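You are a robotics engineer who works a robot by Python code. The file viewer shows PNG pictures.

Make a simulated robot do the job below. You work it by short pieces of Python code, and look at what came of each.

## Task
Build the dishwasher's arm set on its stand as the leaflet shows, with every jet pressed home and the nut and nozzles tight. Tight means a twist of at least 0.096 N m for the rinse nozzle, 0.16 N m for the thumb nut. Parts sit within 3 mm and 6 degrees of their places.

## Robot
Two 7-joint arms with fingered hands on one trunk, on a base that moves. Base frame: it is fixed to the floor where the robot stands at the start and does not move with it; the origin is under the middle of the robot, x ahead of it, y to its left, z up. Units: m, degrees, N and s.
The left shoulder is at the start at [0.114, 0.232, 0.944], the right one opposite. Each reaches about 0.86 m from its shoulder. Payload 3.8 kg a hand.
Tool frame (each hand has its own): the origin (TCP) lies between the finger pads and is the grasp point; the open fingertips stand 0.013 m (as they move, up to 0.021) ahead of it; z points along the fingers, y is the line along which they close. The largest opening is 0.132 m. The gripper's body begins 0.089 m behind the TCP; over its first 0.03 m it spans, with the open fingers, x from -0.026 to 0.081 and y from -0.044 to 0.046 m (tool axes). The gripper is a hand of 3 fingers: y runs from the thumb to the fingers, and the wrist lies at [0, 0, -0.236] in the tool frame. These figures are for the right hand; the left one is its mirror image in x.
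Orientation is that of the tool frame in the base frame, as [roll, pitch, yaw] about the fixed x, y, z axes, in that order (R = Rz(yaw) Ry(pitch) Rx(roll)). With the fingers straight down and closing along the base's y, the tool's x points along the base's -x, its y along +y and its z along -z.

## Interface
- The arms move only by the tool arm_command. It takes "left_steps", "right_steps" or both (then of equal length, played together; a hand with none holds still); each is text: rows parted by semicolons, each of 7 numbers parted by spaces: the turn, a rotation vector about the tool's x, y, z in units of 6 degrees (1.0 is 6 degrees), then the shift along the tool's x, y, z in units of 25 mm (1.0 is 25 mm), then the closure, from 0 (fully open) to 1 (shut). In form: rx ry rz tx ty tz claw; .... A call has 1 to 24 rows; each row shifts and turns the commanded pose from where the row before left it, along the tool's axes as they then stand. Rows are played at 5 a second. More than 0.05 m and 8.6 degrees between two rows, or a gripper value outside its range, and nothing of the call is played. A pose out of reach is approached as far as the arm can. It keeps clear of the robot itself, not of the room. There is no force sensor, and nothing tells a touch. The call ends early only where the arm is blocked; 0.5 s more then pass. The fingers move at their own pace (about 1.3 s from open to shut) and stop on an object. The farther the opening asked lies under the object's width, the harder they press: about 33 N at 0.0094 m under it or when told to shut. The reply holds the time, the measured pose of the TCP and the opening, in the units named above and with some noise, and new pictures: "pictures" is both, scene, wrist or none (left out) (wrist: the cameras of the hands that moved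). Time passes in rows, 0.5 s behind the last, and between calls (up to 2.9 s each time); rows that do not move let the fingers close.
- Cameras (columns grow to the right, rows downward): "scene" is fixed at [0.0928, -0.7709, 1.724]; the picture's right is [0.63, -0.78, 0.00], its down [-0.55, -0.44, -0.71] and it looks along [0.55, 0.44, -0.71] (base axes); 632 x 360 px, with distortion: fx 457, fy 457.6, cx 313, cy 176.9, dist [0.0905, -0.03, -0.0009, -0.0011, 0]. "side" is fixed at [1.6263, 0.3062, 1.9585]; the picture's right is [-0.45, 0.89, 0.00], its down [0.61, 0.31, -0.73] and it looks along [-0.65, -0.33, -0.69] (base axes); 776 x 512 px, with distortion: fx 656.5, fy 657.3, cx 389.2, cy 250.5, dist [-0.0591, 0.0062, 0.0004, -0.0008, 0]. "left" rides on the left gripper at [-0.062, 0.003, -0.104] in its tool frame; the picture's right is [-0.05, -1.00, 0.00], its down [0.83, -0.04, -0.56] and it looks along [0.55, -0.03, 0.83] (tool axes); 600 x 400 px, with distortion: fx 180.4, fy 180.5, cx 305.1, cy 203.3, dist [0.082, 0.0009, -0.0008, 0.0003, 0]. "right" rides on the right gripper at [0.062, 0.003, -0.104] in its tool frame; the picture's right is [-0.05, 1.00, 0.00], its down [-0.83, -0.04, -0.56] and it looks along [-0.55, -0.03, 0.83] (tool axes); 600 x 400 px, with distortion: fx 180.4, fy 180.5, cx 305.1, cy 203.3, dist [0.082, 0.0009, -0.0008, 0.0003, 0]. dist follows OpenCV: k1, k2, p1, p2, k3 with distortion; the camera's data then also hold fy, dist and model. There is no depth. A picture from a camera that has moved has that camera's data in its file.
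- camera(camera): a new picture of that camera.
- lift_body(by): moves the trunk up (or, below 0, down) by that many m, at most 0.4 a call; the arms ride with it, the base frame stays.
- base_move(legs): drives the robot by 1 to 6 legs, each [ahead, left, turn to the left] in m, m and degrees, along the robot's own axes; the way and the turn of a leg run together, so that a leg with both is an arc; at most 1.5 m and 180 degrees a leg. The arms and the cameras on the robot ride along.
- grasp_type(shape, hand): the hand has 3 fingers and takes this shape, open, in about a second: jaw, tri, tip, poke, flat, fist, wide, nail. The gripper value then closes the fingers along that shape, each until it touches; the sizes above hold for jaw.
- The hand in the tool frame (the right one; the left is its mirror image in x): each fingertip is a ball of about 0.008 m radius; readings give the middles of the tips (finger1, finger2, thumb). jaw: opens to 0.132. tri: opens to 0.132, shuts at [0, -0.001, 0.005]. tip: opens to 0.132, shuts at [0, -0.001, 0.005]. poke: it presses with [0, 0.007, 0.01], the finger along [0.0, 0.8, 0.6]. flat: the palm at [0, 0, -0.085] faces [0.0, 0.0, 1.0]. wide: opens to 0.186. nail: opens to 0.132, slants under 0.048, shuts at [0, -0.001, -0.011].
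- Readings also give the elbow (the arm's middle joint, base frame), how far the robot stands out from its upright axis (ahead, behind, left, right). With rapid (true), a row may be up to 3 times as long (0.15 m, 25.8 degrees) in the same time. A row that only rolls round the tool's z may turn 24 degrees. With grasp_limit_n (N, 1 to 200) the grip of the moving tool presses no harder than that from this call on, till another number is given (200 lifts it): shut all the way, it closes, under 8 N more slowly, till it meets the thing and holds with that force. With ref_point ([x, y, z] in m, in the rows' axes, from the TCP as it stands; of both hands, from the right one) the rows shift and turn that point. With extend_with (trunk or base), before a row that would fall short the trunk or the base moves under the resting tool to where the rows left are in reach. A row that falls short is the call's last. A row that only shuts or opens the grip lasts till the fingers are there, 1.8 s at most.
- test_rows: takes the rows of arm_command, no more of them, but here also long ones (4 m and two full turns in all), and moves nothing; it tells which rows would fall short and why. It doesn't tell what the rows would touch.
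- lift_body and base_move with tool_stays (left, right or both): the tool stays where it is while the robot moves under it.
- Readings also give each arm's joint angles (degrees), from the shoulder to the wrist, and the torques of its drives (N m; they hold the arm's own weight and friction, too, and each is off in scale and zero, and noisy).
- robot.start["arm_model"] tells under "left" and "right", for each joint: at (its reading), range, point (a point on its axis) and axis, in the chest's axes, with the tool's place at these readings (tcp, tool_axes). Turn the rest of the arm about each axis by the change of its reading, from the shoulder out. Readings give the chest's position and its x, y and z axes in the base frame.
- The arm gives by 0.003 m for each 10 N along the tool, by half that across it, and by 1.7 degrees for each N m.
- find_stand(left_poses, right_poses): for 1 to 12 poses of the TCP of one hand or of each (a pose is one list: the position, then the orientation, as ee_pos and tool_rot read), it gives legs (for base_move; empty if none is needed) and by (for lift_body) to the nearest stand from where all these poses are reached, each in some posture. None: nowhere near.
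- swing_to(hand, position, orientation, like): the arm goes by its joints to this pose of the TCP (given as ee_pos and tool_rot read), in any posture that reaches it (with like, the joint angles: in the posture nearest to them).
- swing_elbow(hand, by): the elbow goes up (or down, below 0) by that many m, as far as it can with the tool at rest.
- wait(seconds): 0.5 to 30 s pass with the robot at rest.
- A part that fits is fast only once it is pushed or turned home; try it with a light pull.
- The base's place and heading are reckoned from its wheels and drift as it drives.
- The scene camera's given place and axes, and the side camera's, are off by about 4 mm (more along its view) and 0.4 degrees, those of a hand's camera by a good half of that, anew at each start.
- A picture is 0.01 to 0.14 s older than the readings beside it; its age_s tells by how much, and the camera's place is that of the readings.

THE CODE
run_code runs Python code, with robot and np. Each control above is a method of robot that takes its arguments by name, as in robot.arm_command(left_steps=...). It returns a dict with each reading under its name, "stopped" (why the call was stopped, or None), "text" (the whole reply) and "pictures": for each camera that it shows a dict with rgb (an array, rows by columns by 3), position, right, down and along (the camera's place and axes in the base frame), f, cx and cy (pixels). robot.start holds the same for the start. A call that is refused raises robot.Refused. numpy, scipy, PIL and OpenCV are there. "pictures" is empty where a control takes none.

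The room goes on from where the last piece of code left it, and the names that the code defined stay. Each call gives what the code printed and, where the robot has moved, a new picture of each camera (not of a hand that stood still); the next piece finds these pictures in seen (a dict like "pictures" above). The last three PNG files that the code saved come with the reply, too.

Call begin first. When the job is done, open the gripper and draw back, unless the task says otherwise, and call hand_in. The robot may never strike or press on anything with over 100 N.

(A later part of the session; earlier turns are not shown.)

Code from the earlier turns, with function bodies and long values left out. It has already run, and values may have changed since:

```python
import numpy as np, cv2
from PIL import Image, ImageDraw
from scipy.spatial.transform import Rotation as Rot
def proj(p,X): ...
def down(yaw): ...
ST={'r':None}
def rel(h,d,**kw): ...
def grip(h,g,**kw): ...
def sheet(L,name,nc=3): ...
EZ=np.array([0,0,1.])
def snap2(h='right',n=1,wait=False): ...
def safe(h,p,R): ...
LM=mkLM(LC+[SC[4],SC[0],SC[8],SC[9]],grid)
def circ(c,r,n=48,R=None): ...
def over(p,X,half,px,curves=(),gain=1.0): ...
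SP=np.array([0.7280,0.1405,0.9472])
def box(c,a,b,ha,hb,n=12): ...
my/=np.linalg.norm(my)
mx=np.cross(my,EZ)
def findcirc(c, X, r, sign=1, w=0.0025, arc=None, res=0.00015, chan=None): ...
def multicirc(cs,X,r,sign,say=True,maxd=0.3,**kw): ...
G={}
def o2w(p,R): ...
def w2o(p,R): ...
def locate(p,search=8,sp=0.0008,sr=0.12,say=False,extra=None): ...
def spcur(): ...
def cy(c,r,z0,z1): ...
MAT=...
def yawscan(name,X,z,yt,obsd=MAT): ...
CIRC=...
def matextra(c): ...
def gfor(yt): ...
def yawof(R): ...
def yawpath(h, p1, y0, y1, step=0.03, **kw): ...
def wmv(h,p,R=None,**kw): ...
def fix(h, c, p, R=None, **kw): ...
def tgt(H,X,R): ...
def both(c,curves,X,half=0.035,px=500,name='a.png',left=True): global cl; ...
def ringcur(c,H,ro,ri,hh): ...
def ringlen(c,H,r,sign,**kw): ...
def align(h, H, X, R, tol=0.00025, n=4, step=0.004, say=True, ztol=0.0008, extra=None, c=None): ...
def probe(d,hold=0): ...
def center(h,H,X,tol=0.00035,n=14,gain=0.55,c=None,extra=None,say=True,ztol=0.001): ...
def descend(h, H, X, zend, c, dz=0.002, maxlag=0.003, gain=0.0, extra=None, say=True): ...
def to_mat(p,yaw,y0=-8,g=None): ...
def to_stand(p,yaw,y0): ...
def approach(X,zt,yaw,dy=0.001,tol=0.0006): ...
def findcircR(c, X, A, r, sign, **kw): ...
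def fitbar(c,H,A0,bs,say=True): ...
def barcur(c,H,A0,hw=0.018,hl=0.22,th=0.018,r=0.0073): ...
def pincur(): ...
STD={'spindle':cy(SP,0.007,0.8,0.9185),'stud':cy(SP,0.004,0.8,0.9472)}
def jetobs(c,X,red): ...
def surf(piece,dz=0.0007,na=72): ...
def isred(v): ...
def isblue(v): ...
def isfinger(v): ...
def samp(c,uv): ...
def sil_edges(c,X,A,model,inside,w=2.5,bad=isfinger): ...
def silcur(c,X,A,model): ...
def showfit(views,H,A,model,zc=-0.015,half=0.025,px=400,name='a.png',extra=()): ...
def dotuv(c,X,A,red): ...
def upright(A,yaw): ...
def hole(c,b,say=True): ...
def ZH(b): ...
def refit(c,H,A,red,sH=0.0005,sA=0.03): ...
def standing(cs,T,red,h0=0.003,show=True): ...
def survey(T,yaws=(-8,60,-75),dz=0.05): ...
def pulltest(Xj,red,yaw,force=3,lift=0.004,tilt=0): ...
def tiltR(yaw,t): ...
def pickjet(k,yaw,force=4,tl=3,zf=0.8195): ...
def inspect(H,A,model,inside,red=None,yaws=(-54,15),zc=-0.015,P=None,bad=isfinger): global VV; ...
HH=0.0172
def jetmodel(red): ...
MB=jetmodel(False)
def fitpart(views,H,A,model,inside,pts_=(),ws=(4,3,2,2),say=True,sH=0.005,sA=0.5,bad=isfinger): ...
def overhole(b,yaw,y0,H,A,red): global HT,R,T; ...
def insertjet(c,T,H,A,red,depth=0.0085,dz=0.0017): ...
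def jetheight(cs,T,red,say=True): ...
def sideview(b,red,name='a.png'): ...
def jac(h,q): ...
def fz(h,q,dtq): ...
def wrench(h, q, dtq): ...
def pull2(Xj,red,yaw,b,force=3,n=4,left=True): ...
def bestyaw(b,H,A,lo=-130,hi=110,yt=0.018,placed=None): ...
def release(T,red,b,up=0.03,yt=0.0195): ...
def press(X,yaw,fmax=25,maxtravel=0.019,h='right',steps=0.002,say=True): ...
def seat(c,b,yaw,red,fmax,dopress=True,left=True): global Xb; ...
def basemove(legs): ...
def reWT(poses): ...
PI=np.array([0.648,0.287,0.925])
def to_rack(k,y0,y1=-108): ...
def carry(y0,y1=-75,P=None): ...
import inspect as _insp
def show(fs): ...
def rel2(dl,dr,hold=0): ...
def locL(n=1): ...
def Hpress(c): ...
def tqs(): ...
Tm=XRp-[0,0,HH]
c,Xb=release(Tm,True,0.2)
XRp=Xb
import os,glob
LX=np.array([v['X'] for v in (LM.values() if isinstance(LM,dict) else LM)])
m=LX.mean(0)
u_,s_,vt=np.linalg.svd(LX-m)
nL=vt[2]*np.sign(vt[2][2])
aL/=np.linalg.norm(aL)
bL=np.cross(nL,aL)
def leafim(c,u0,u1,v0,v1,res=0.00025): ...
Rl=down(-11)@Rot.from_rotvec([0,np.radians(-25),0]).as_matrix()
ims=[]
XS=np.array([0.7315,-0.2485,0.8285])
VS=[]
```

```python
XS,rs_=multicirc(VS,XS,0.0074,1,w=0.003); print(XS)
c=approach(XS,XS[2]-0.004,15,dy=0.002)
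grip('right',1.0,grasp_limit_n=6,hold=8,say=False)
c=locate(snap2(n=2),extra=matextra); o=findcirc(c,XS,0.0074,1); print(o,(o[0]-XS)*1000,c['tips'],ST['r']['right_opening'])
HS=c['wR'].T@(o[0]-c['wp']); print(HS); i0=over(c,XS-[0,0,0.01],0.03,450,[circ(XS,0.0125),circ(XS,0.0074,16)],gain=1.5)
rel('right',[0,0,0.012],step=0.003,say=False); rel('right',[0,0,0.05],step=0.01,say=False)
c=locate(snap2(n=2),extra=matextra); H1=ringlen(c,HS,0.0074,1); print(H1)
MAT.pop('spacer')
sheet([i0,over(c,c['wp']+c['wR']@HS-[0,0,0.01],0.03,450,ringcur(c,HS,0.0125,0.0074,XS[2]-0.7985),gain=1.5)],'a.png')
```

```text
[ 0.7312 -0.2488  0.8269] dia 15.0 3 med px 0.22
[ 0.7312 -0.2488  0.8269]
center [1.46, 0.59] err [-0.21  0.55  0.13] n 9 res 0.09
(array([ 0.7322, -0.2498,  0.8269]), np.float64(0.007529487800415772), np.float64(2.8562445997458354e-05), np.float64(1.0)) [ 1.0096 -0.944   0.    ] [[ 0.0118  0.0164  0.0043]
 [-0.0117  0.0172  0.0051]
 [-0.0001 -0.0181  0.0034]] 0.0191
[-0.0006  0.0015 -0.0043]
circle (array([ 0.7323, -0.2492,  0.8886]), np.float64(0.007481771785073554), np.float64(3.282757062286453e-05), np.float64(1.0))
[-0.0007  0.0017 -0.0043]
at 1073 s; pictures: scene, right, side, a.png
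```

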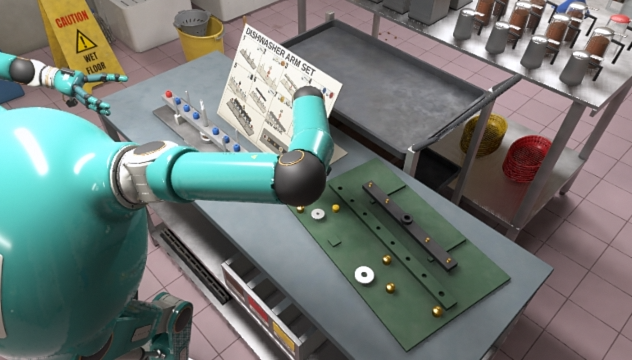

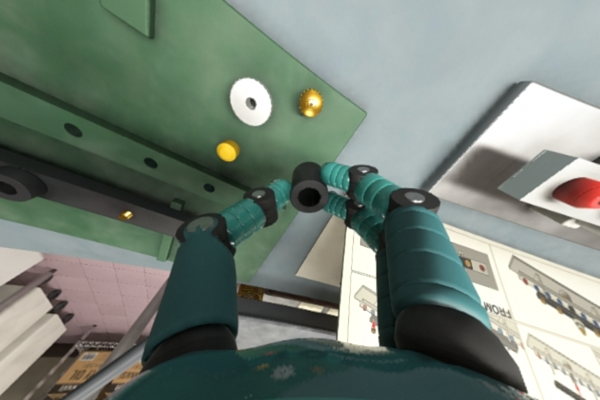

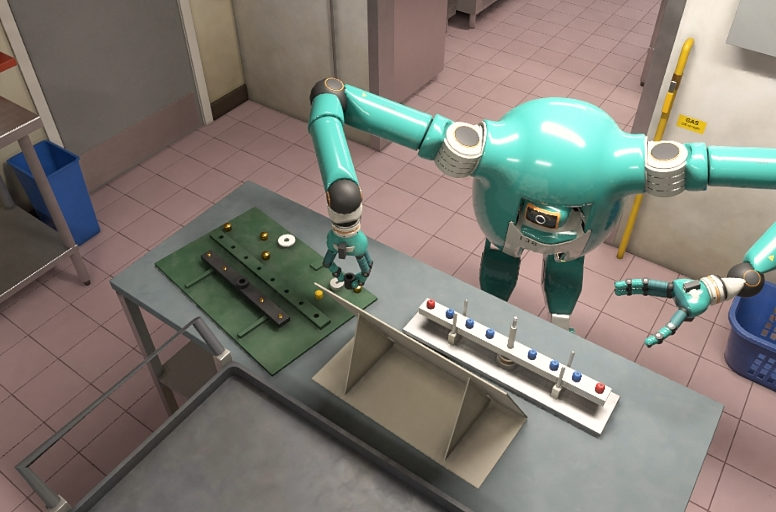

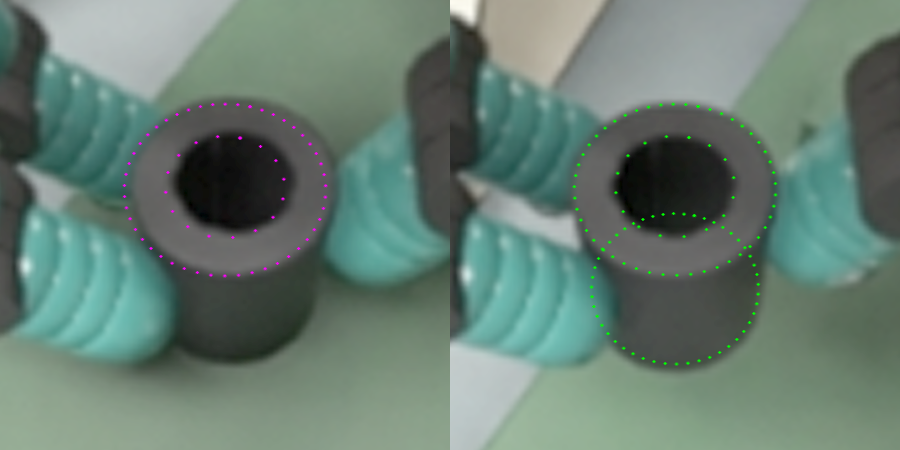

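```python
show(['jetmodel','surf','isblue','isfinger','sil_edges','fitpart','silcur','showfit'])
print(type(MB),len(MB),[np.shape(x) for x in MB])
wmv('right',[0.70,-0.22,0.97],down(15),say=False); wmv('right',[0.65,-0.05,0.99],down(15),say=False); wmv('right',[0.64,0.2,0.985],down(10),say=False)
VV=[]
for y in (10,-75):
    wmv('right',PI+[0,0,0.005],down(y),say=False); c=locate(snap2(n=2)); cl=locate(snap2('left',2),10,0.003,0.4); VV+=[(c,c['wp'],c['wR']),(cl,c['wp'],c['wR'])]
HS=np.array([0,0.0016,-0.0055])
sheet([over(v[0],v[1]+v[2]@HS-[0,0,0.015],0.03,400,[circ(v[1]+v[2]@HS,0.013),circ(v[1]+v[2]@HS-[0,0,0.03],0.013)],gain=1.3) for v in VV],'a.png',4)
```

```text
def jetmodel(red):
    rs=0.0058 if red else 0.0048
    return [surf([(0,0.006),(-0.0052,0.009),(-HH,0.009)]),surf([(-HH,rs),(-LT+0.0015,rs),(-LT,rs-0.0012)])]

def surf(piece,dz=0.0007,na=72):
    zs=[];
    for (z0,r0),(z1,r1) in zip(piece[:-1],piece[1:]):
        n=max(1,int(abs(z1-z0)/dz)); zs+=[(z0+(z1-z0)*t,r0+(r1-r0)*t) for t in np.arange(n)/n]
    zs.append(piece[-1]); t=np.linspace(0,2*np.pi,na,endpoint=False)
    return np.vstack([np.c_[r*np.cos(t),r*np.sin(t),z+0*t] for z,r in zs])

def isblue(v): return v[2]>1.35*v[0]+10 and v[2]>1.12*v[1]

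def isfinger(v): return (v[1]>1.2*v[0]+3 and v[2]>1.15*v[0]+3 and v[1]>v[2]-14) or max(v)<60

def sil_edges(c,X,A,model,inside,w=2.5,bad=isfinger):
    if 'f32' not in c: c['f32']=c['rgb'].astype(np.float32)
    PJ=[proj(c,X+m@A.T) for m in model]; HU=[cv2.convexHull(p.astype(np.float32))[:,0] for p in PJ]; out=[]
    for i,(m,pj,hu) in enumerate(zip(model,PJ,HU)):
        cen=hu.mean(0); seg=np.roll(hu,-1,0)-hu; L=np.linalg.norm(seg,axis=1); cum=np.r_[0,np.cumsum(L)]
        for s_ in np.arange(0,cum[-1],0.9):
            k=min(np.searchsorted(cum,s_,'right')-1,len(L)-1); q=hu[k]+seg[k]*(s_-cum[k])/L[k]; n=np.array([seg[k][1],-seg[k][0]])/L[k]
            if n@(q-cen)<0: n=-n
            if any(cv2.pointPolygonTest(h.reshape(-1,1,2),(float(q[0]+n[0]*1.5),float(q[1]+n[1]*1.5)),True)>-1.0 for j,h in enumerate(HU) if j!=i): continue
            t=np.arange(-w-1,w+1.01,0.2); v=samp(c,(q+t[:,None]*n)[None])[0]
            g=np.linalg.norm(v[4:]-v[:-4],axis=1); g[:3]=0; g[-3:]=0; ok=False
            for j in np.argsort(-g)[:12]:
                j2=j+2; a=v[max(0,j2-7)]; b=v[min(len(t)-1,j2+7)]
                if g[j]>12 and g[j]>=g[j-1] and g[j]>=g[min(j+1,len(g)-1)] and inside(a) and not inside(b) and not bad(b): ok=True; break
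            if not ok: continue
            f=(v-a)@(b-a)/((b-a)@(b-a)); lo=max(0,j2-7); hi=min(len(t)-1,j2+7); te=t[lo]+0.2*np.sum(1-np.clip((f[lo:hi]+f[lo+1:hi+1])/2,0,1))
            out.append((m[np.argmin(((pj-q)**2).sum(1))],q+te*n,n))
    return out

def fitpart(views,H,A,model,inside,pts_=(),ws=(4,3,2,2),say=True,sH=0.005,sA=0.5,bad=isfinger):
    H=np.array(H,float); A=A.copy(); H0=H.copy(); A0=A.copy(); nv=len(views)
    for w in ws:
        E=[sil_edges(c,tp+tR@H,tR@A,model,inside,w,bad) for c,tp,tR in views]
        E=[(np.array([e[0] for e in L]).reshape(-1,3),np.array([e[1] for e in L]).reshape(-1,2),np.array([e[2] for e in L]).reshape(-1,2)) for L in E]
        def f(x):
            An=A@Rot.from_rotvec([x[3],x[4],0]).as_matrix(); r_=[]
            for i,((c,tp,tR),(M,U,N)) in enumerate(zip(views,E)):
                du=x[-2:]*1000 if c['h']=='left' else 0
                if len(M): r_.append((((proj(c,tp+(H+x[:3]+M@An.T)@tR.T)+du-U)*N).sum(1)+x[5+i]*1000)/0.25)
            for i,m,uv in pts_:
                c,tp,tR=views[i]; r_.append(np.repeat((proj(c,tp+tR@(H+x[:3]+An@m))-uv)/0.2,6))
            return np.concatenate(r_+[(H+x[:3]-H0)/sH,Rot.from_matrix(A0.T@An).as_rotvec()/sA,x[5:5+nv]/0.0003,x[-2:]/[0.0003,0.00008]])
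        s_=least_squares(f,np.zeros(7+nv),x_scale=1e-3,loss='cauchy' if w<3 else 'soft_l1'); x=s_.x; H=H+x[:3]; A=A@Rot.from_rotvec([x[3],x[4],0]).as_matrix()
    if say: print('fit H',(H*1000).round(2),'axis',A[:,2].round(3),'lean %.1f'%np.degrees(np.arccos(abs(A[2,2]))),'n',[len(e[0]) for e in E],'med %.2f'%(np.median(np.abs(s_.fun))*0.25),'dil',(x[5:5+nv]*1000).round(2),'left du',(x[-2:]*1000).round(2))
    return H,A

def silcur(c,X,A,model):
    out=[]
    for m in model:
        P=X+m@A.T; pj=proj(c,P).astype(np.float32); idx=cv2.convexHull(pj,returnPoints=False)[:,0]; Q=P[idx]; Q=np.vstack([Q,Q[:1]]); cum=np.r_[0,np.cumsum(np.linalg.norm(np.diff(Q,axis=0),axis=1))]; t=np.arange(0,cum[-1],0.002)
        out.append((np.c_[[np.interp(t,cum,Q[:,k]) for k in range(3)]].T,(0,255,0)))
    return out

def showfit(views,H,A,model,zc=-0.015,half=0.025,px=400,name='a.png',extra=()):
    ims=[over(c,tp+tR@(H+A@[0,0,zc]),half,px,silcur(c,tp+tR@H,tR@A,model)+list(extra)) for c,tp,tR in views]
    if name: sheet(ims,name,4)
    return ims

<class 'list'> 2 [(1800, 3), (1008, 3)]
at 1083 s; pictures: scene, right, side, a.png
```

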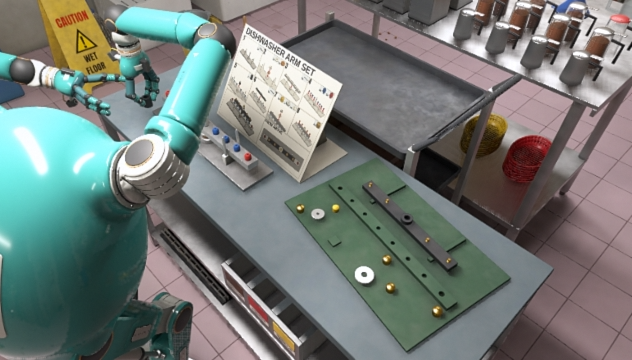

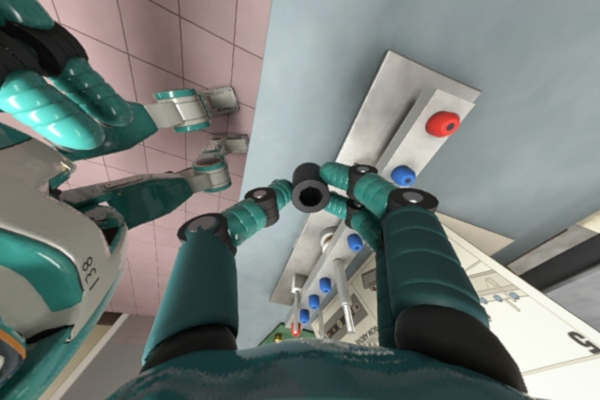

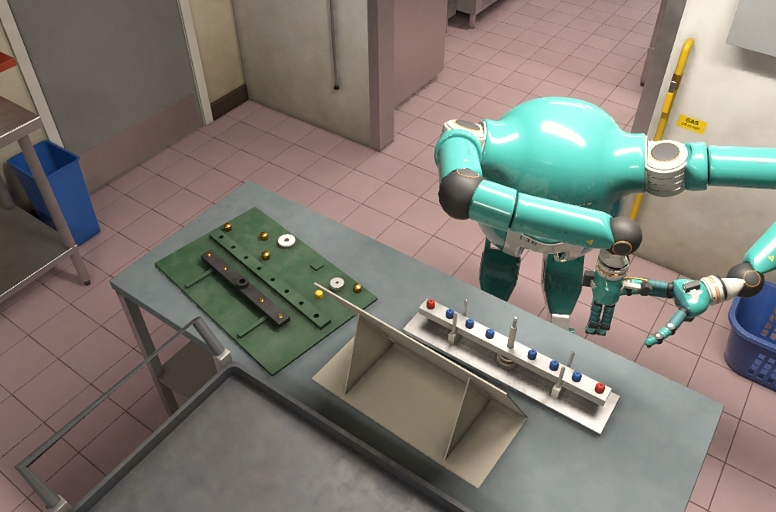

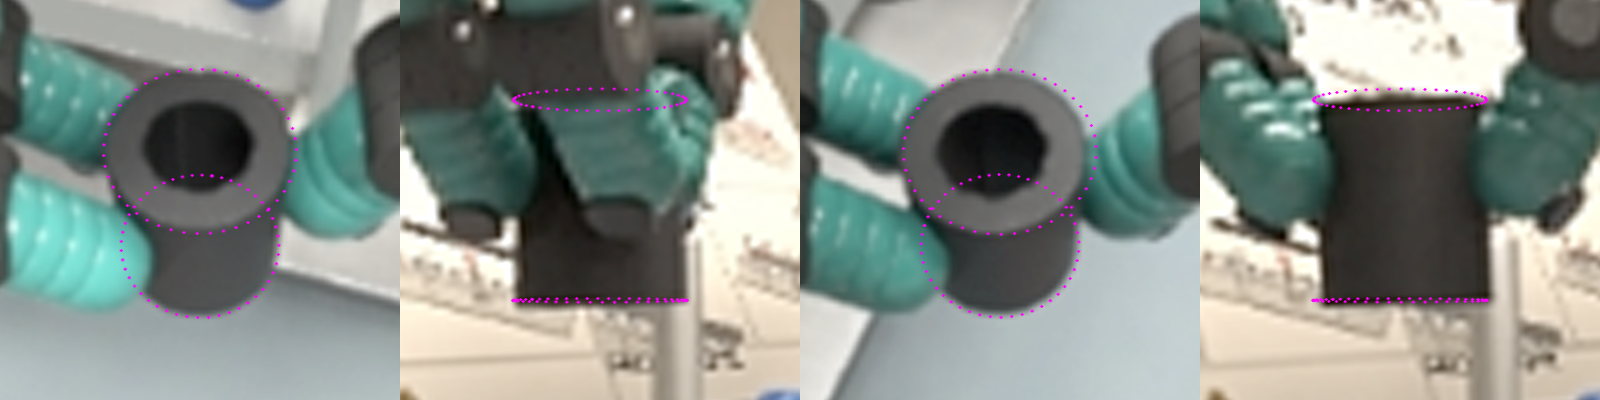

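```python
c=VV[2][0]; HS=ringlen(c,np.array([0,0.0017,-0.005]),0.0075,1); print(HS); HB=HS+[0,0,0.030]
yw=-45; R=down(yw)
wmv('right',[0.66,0.27,1.0],say=False); yawpath('right',tgt(HB,SP+[0,0,0.02],R),-75,yw,say=False)
c=center('right',HB,SP+[0,0,0.005],tol=0.0008,n=4)
c,ok=descend('right',HB,SP,0.9225,c,dz=0.008,gain=0.5,maxlag=0.003)
c=center('right',HB,np.r_[SP[:2],0.9215],tol=0.00035,n=8,c=c)
both(c,ringcur(c,HS,0.013,0.0075,0.03)+spcur(),np.r_[SP[:2],0.93])
```

```text
circle (array([0.6503, 0.2878, 0.9341]), np.float64(0.007491471724785168), np.float64(0.00011676120599620702), np.float64(1.0))
[-0.      0.0026 -0.005 ]
center [2.78, 2.57, 0.63] err [ 0.03 -0.63 -0.62] n 99 res 0.09
  z 0.9440 lag -0.8 lat [0.54 1.01] tq [16.06, 2.36, 6.85, -1.53] open 0.0181
  z 0.9369 lag 0.1 lat [0.61 0.69] tq [15.77, 2.29, 6.82, -1.91] open 0.0181
  z 0.9287 lag -0.1 lat [-0.16  0.22] tq [16.85, 3.33, 7.21, -1.35] open 0.0181
  z 0.9225 lag 0.0 lat [-0.01 -0.66] tq [16.23, 2.42, 7.0, -1.38] open 0.0181
center [0.66, 0.73, 0.36, 0.39, 0.95, 0.31] err [-0.03  0.31  0.32] n 79 res 0.08
loc left n 101 res 0.12 dev mm [-1.6  2.3  1.9] deg [-0.07 -0.29  0.1 ] tcp [0.5983 0.36   0.9419]
at 1092 s; pictures: scene, right, side, a.png
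```

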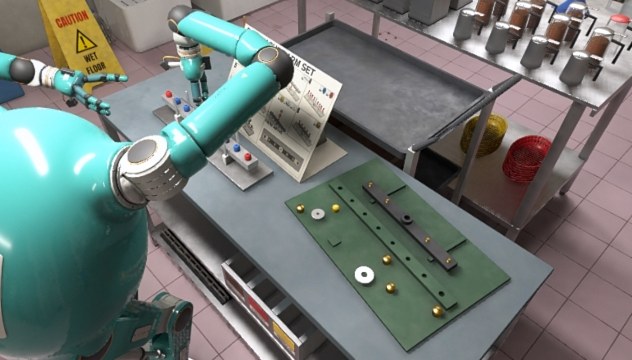

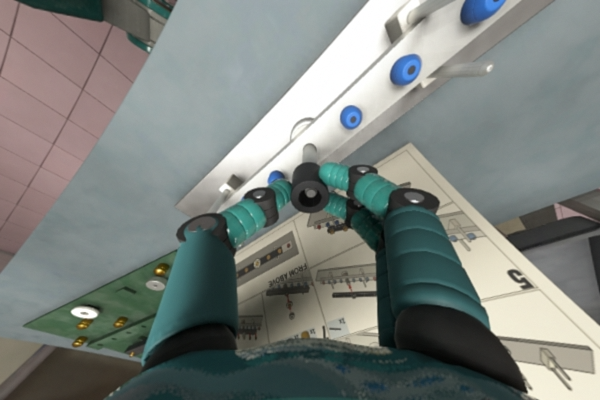

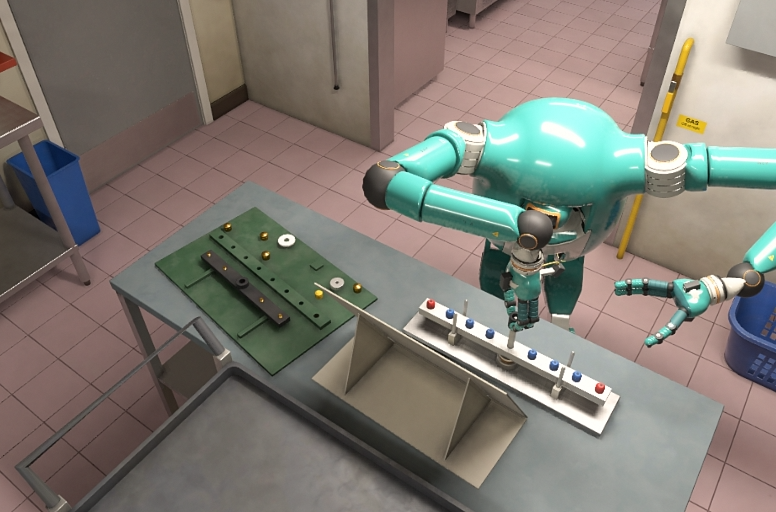

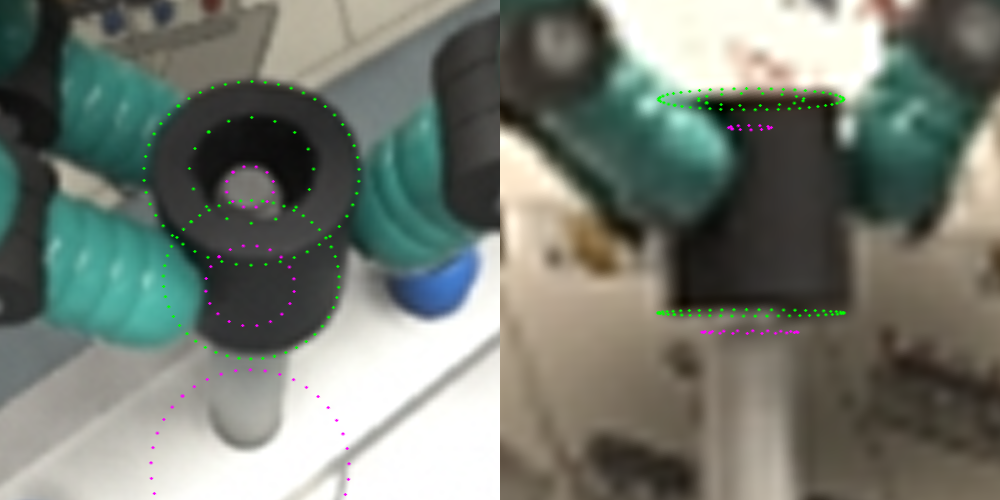

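```python
H1=ringlen(c,HS,0.0075,1); print((H1-HS)*1000); HS=H1; HB=HS+[0,0,0.03]
c,ok=descend('right',HB,SP,0.911,c,dz=0.002,gain=0.4,maxlag=0.0025)
if ok: c,ok=descend('right',HB,SP,0.862,c,dz=0.007,gain=0.4,maxlag=0.003)
both(c,ringcur(c,HS,0.013,0.0075,0.03)+spcur(),c['wp']+c['wR']@HB+[0,0,0.01])
```

```text
circle (array([0.728 , 0.1396, 0.9512]), np.float64(0.007519109843223676), np.float64(0.00011970399257150467), np.float64(0.8194444444444444))
[-0.5076 -0.4657  0.0018]
  z 0.9195 lag 0.4 lat [ 0.04 -1.08] tq [15.89, 2.3, 6.86, -1.37] open 0.0181
  z 0.9177 lag 0.5 lat [-0.06 -0.12] tq [16.2, 2.4, 6.96, -1.84] open 0.0181
  z 0.9157 lag 0.5 lat [0.02 0.24] tq [16.03, 2.43, 6.9, -1.29] open 0.0181
  z 0.9135 lag 0.3 lat [0.   0.35] tq [16.04, 2.41, 6.85, -1.22] open 0.0181
  z 0.9115 lag 0.3 lat [0.04 0.41] tq [16.07, 2.47, 6.89, -1.14] open 0.0181
  z 0.9112 lag 0.2 lat [ 0.03 -0.62] tq [15.72, 2.51, 6.85, -1.71] open 0.0187
  z 0.9036 lag -0.6 lat [ 0.24 -0.58] tq [16.28, 2.65, 6.89, -1.16] open 0.0188
  z 0.8968 lag -0.4 lat [ 0.44 -0.16] tq [16.4, 3.43, 6.97, -1.05] open 0.0188
  z 0.8902 lag -0.0 lat [0.26 0.51] tq [16.2, 3.12, 7.04, -0.97] open 0.0181
  z 0.8831 lag -0.1 lat [0.31 0.19] tq [16.46, 2.72, 7.04, -0.98] open 0.0181
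  z 0.8765 lag 0.2 lat [ 0.2  -0.57] tq [16.16, 3.51, 6.8, -0.92] open 0.0181
  z 0.8691 lag -0.1 lat [-0.17  0.02] tq [16.12, 3.36, 6.89, -0.5] open 0.0181
  z 0.8628 lag 0.6 lat [ 0.13 -0.11] tq [15.93, 2.64, 6.91, -0.68] open 0.0181
  z 0.8625 lag 0.5 lat [-0.35  0.42] tq [16.74, 2.35, 7.11, -1.11] open 0.0181
loc left n 78 res 0.15 dev mm [-1.4  2.2  2.1] deg [-0.06 -0.26  0.07] tcp [0.5985 0.3601 0.9422]
at 1101 s; pictures: scene, right, side, a.png
```

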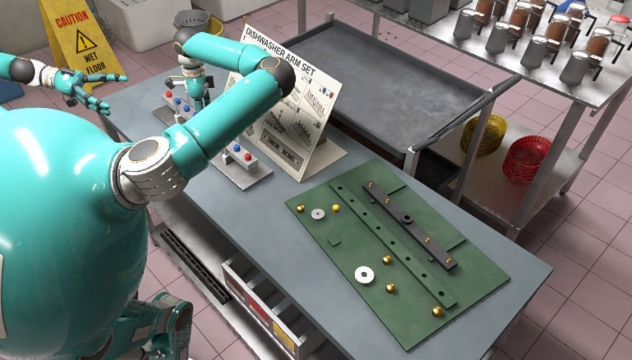

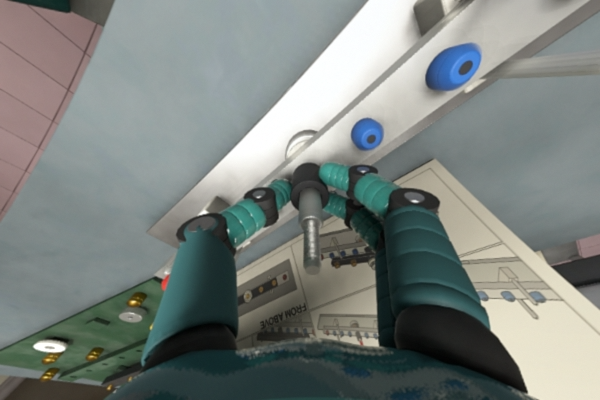

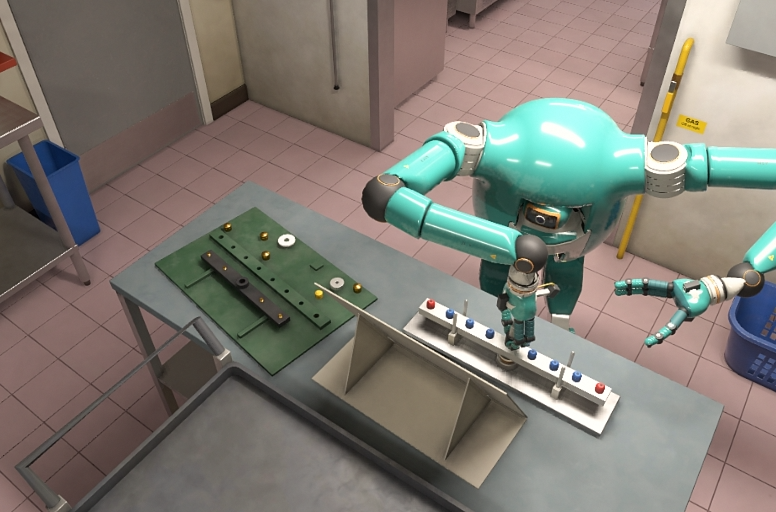

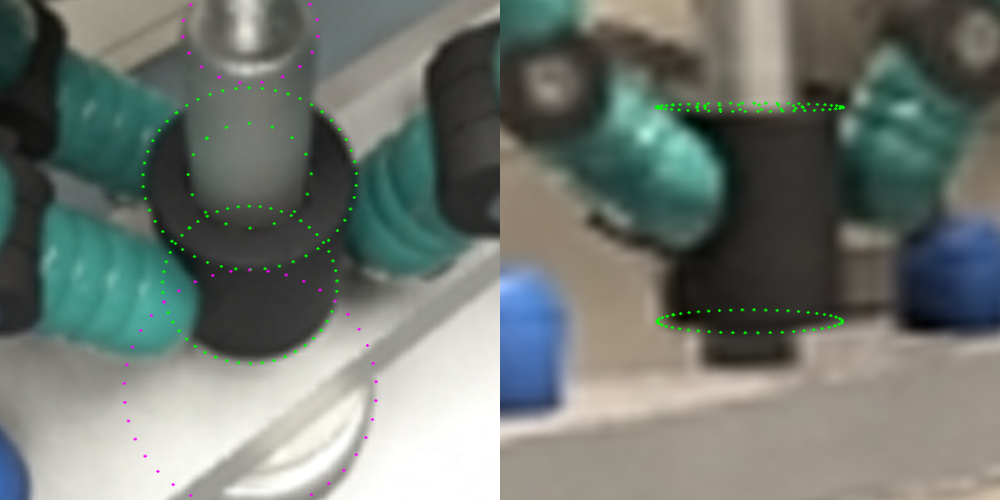

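```python
c,ok=descend('right',HB,SP,0.8558,c,dz=0.0025,gain=0.3,maxlag=0.003)
grip('right',gfor(0.027),say=False,hold=2)
rel('right',[0,0,0.04],step=0.008,say=False); rel('right',[0,0,0.07],step=0.015,say=False)
c=locate(snap2(n=2),say=True)
STD['spacer']=cy(SP,0.013,0.85,0.8858)
cur=[circ(np.r_[SP[:2],0.8858],0.013),circ(np.r_[SP[:2],0.8558],0.013)]+spcur()[:2]
both(c,cur,np.r_[SP[:2],0.87],half=0.06,px=700)
```

```text
z 0.8604 lag 0.4 lat [-0.17  0.38] tq [16.05, 2.44, 6.95, -0.63] open 0.0181
  z 0.8577 lag 0.2 lat [-0.35  0.24] tq [15.86, 2.56, 6.78, -0.84] open 0.0181
  z 0.8560 lag 0.2 lat [-0.3   0.21] tq [15.73, 2.65, 6.61, -0.52] open 0.0182
loc right n 117 res 0.09 dev mm [ 0.8 -0.5 -1.1] deg [-0.07 -0.09  0.02] tcp [0.7271 0.1391 0.9907]
loc left n 114 res 0.13 dev mm [-1.4  2.2  1.7] deg [-0.08 -0.31  0.1 ] tcp [0.5986 0.36   0.9417]
at 1107 s; pictures: scene, right, side, a.png
```

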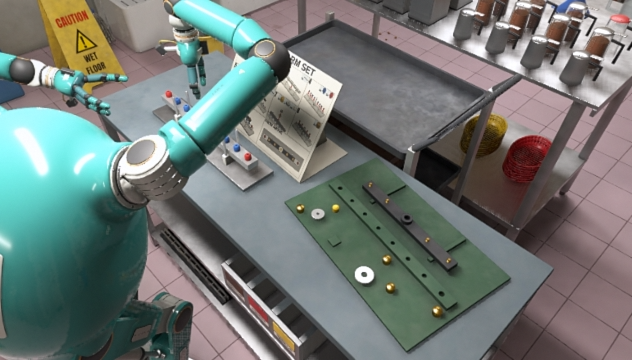

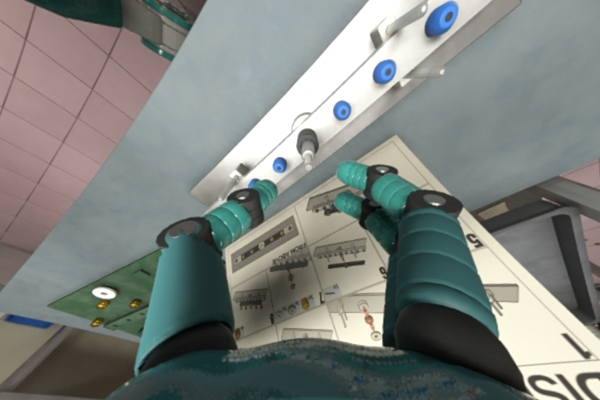

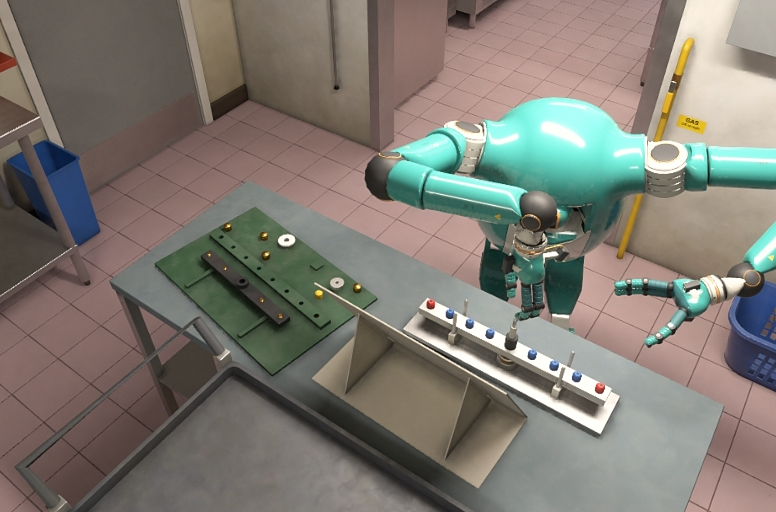

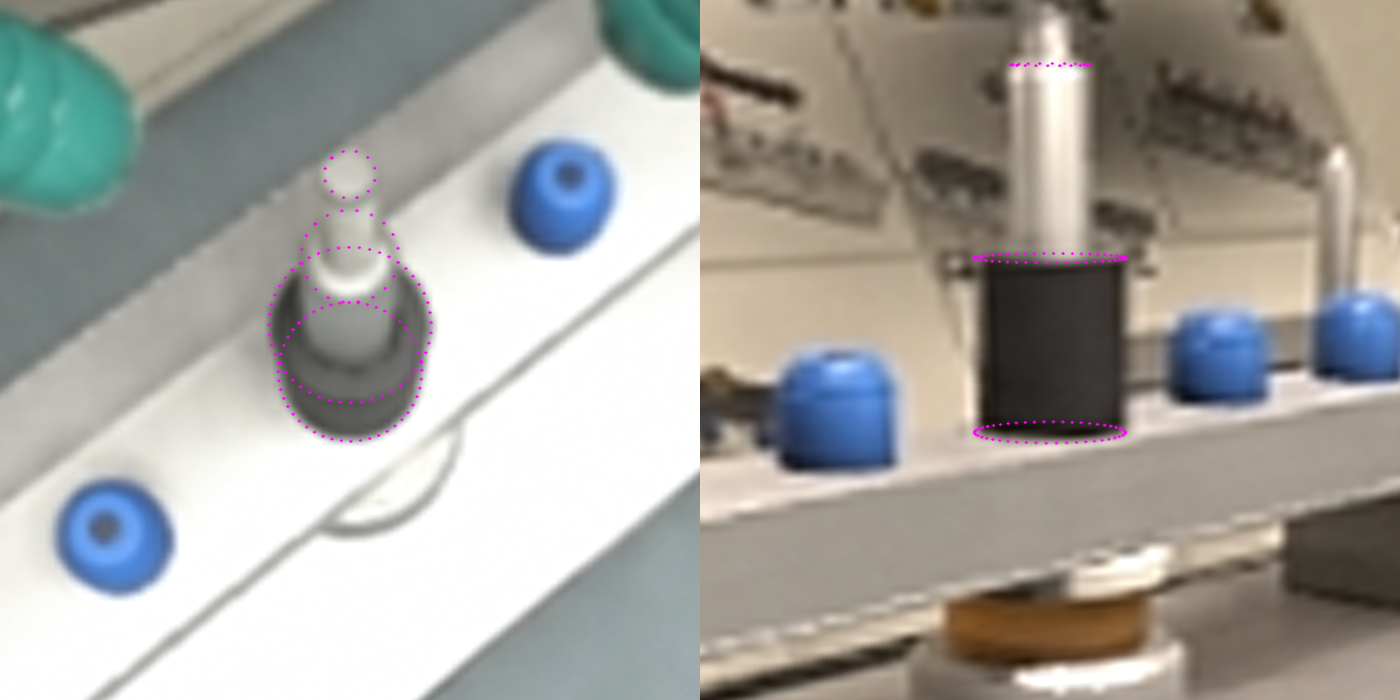

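```python
yawpath('right',[0.68,-0.10,0.99],-45,-75,say=False); yawpath('right',[0.74,-0.40,0.95],-75,-108,say=False)
XR=np.array(G['rinseC']); print(XR,mx,my,CIRC['rinseC'])
yawscan('rinse',XR,0.822,0.032,{k:v for k,v in MAT.items() if k not in('rinse','hub')})
VR=[]
for y,p in((-108,XR+[0,0,0.06]),(-18,XR+[0,0,0.07]),(-18,XR+0.11*my+[0,0,0.06]),(-18,XR-0.11*my+[0,0,0.06]),(-108,XR+[0,0,0.04])):
    wmv('right',p,down(y),g=gfor(0.045),say=False); c=locate(snap2(n=2),extra=matextra,say=True); VR.append(c)
Am=np.c_[mx,my,EZ]
def rinsecur(X,A,hub=0.010,th=0.016):
    g=(0,255,0); Xt=X-hub*A[:,2]
    out=[(box(Xt,A[:,0],A[:,1],0.016,0.16,80),g),(box(Xt-th*A[:,2],A[:,0],A[:,1],0.016,0.16,80),(255,0,0)),(circ(X,0.0075,16,A),g),(circ(X,0.0145,24,A),g)]
    for b in(-0.145,-0.075,0.075,0.145): out+=[(circ(Xt+b*A[:,1],0.003,10,A),g),(circ(Xt+b*A[:,1]+0.01*A[:,2],0.003,10,A),(0,255,255))]
    return out
cur=rinsecur(XR,Am)
sheet([over(VR[1],XR-[0,0,0.01],0.04,500,cur,gain=1.5),over(VR[2],XR+0.145*my-[0,0,0.01],0.03,500,cur,gain=1.5),over(VR[2],XR+0.075*my-[0,0,0.01],0.03,500,cur,gain=1.5),over(VR[3],XR-0.145*my-[0,0,0.01],0.03,500,cur,gain=1.5),over(VR[3],XR-0.075*my-[0,0,0.01],0.03,500,cur,gain=1.5),over(VR[4],XR-[0,0,0.01],0.04,500,cur,gain=1.5)],'a.png',3)
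```

```text
Traceback (most recent call last):
  File "code129", line 2, in <module>
    XR=np.array(G['rinseC']); print(XR,mx,my,CIRC['rinseC'])
ValueError: setting an array element with a sequence. The requested array has an inhomogeneous shape after 1 dimensions. The detected shape was (2,) + inhomogeneous part.
at 1112 s; pictures: scene, right, side
```

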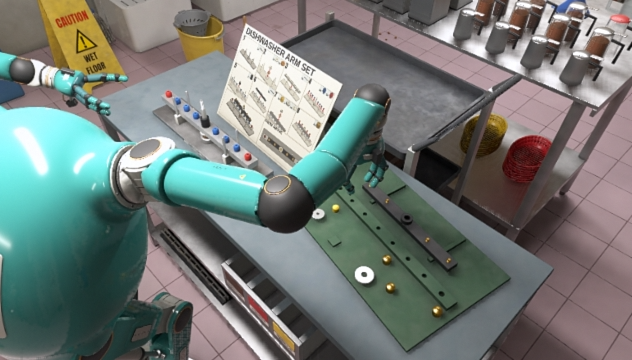

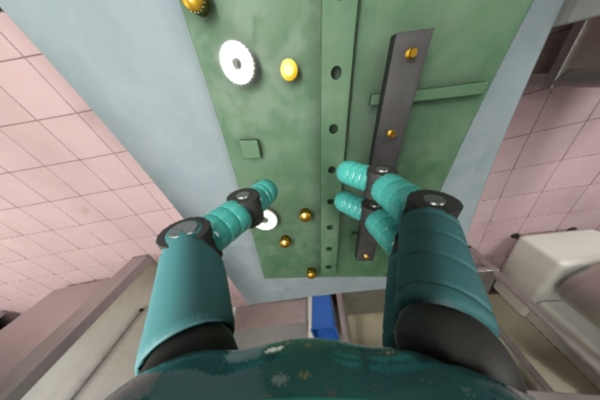

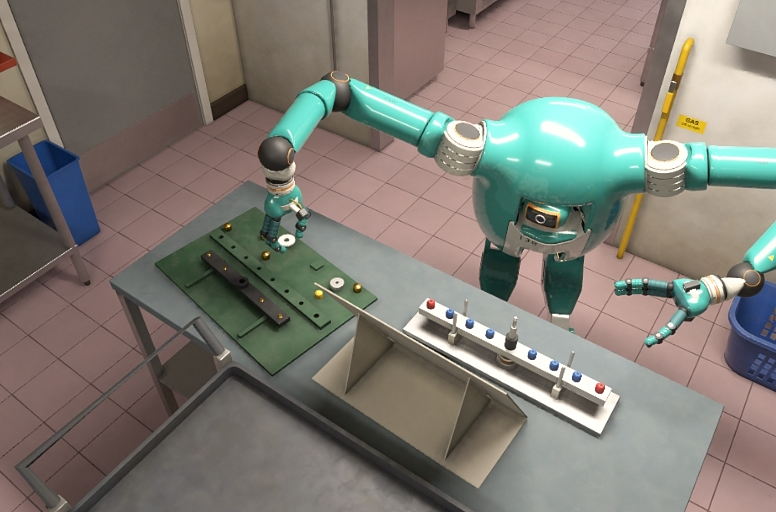

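```python
XR=np.array(G['rinseC'][0]); print(XR,mx,my,CIRC['rinseC'])
yawscan('rinse',XR,0.822,0.032,{k:v for k,v in MAT.items() if k not in('rinse','hub')})
VR=[]
for y,p in((-108,XR+[0,0,0.06]),(-18,XR+[0,0,0.07]),(-18,XR+0.11*my+[0,0,0.06]),(-18,XR-0.10*my-0.02*mx+[0,0,0.06]),(-108,XR+[0,0,0.04])):
    if not safe('right',*w2o(p,down(y))): continue
    wmv('right',p,down(y),g=gfor(0.045),say=False); c=locate(snap2(n=2),extra=matextra,say=True); VR.append(c)
Am=np.c_[mx,my,EZ]
def rinsecur(X,A,hub=0.010,th=0.016):
    g=(0,255,0); Xt=X-hub*A[:,2]
    out=[(box(Xt,A[:,0],A[:,1],0.016,0.16,80),g),(box(Xt-th*A[:,2],A[:,0],A[:,1],0.016,0.16,80),(255,0,0)),(circ(X,0.0075,16,A),g),(circ(X,0.0145,24,A),g)]
    for b in(-0.145,-0.075,0.075,0.145): out+=[(circ(Xt+b*A[:,1],0.003,10,A),g),(circ(Xt+b*A[:,1]+0.01*A[:,2],0.003,10,A),(0,255,255))]
    return out
cur=rinsecur(XR,Am)
sheet([over(VR[1],XR-[0,0,0.01],0.04,500,cur,gain=1.5),over(VR[2],XR+0.145*my-[0,0,0.01],0.03,500,cur,gain=1.5),over(VR[2],XR+0.075*my-[0,0,0.01],0.03,500,cur,gain=1.5),over(VR[3],XR-0.145*my-[0,0,0.01],0.03,500,cur,gain=1.5),over(VR[3],XR-0.075*my-[0,0,0.01],0.03,500,cur,gain=1.5),over(VR[-1],XR-[0,0,0.01],0.04,500,cur,gain=1.5)],'a.png',3)
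```

```text
[ 0.8149 -0.4993  0.8344] [ 0.9523 -0.305   0.    ] [0.305  0.9523 0.    ] (array([ 0.8149, -0.4993,  0.8344]), 0.0074, 1, {})
rinse -170:16 -160:22 -150:18 -140:15 -130:13 -120:12 -110:11 -100:11 -90:12 -80:14 -70:17 -60:20 -50:18 -40:14 -30:13 -20:16 -10:14 0:13 10:16 20:14 30:11 40:10 50:9 60:10 70:10 80:10 90:9 100:9 110:11 120:13 130:15 140:14 150:13 160:16 170:14
loc right n 0 res 0.00 dev mm [0. 0. 0.] deg [0. 0. 0.] tcp [ 0.8138 -0.4993  0.8937]
loc right n 0 res 0.00 dev mm [0. 0. 0.] deg [0. 0. 0.] tcp [ 0.8145 -0.499   0.9038]
loc right n 0 res 0.00 dev mm [0. 0. 0.] deg [0. 0. 0.] tcp [ 0.8473 -0.3955  0.8944]
loc right n 0 res 0.00 dev mm [0. 0. 0.] deg [0. 0. 0.] tcp [ 0.764  -0.5886  0.8937]
loc right n 0 res 0.00 dev mm [0. 0. 0.] deg [0. 0. 0.] tcp [ 0.8144 -0.4996  0.8738]
at 1123 s; pictures: scene, right, side, a.png
```

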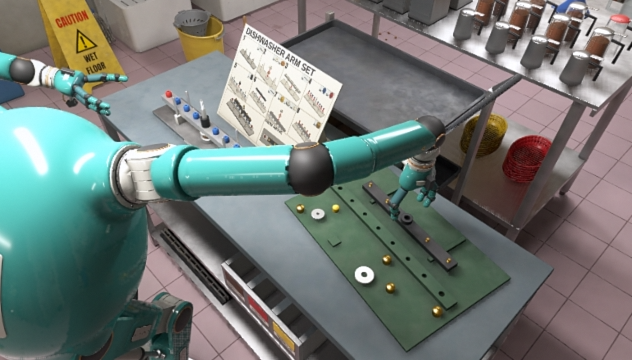

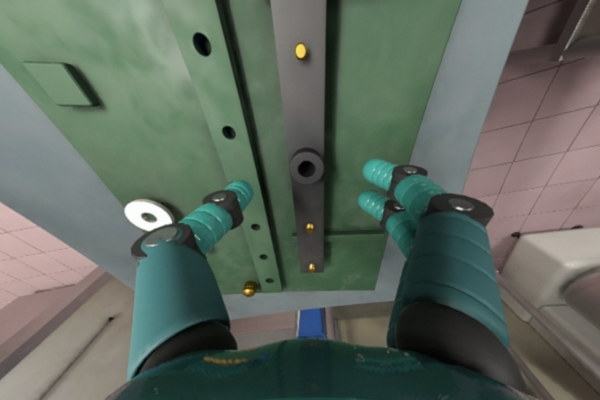

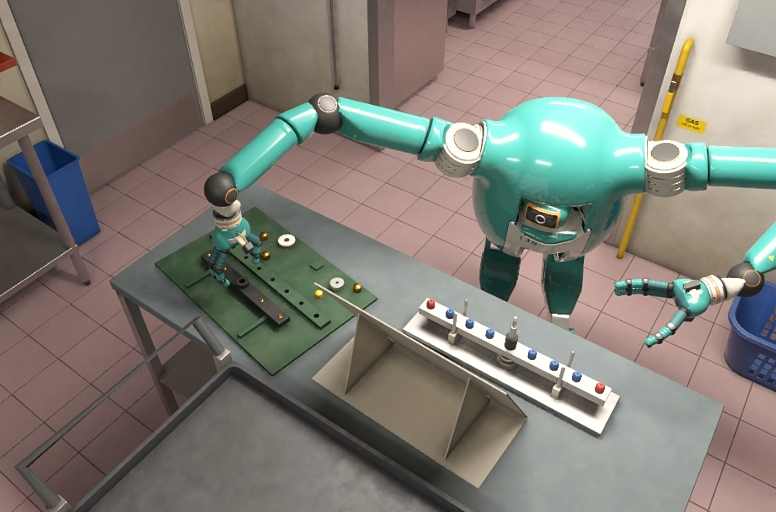

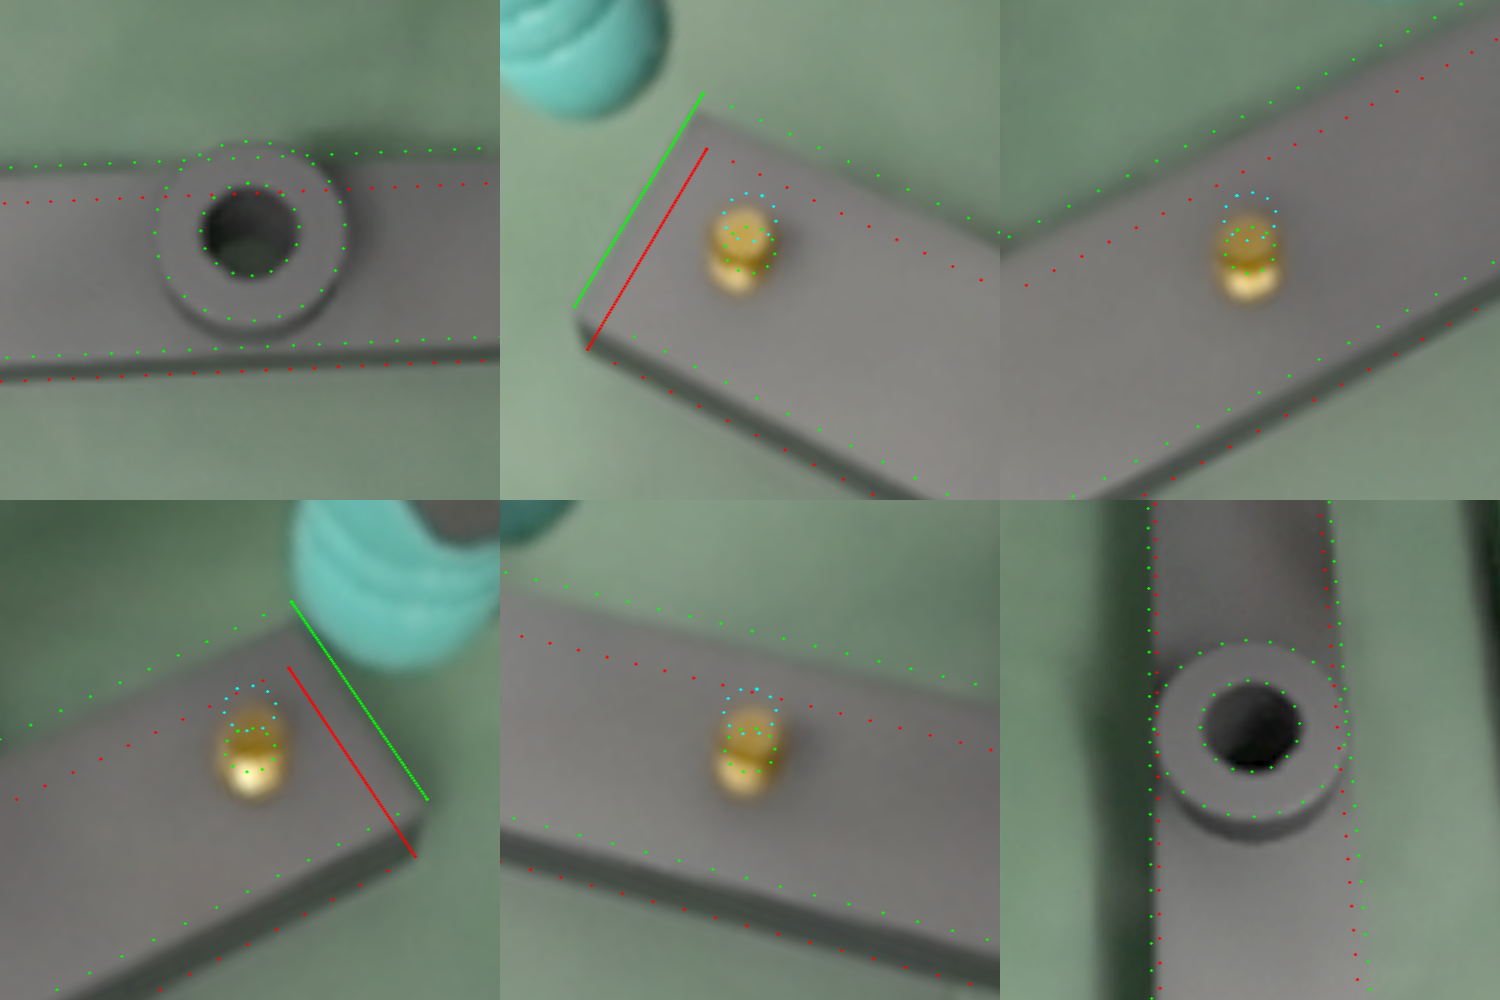

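```python
R=down(-107.8)
def seek(X,r,sign,off,R,step=0.006,n=1,**kw):
    # move so that the TCP is at (circle seen near X)+off
    for i in range(n):
        c=locate(snap2(),extra=matextra); o=findcirc(c,X,r,sign,w=0.003,**kw); Xm=o[0] if o is not None and o[2]<0.0003 else X
        e=Xm+off-c['wp']; print('seek',None if o is None else ((Xm-X)*1000).round(1),'e',(e*1000).round(1))
        if np.linalg.norm(e)<0.0007: break
        fix('right',c,c['wp']+e*(1 if np.linalg.norm(e)>0.003 else 0.6),step=step,say=False)
    return c
grip('right',gfor(0.032),say=False,hold=1)
c=seek(XR,0.0075,1,np.array([0,0,0.008]),R,step=0.01)
c=seek(XR,0.0075,1,np.array([0,0,0.8183-XR[2]]),R,n=4)
grip('right',1.0,grasp_limit_n=5,hold=6,say=False); grip('right',1.0,grasp_limit_n=12,hold=3,say=False)
c=locate(snap2(n=2)); o=findcirc(c,XR,0.0075,1); HR=c['wR'].T@(o[0]-c['wp']); AR=c['wR'].T@Am; print(HR,c['tips'],ST['r']['right_opening']); c0=c; tq0=np.array(c['tq'])
rel('right',[0,0,0.012],step=0.003,say=False); rel('right',[0,0,0.04],step=0.008,say=False)
c=locate(snap2(n=2)); print(wrench('right',c['q'],np.array(c['tq'])-tq0),ringlen(c,HR,0.0075,1))
ims=[]
for cc in(c0,c):
    X=cc['wp']+cc['wR']@HR; A=cc['wR']@AR; cur=rinsecur(X,A,0.014,0.014)
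    ims+=[over(cc,X+b*A[:,1]-[0,0,0.01],0.035,400,cur,gain=1.5) for b in(0.075,0,-0.075,-0.145)]
sheet(ims,'a.png',4)
```

```text
seek [-0.2  0.5  0. ] e [  0.4   0.7 -31.6]
seek [0. 0. 0.] e [ -1.    1.  -24.1]
seek [0.1 0.3 0. ] e [ 1.2 -1.5 -0.1]
seek [-0.5  1.1  0. ] e [ 0.3  0.3 -1.1]
seek [-0.1  0.4  0. ] e [ 0.8 -0.5  0.9]
[-0.0005  0.0001 -0.017 ] [[ 0.0118  0.0224  0.0051]
 [-0.0118  0.0216  0.0053]
 [ 0.     -0.022   0.0047]] 0.0278
circle (array([ 0.8143, -0.4995,  0.8874]), np.float64(0.007370490918262235), np.float64(0.0001268613161791235), np.float64(1.0))
[-0.235   0.0611  0.9829] [-0.0006  0.0003 -0.017 ]
at 1134 s; pictures: scene, right, side, a.png
```

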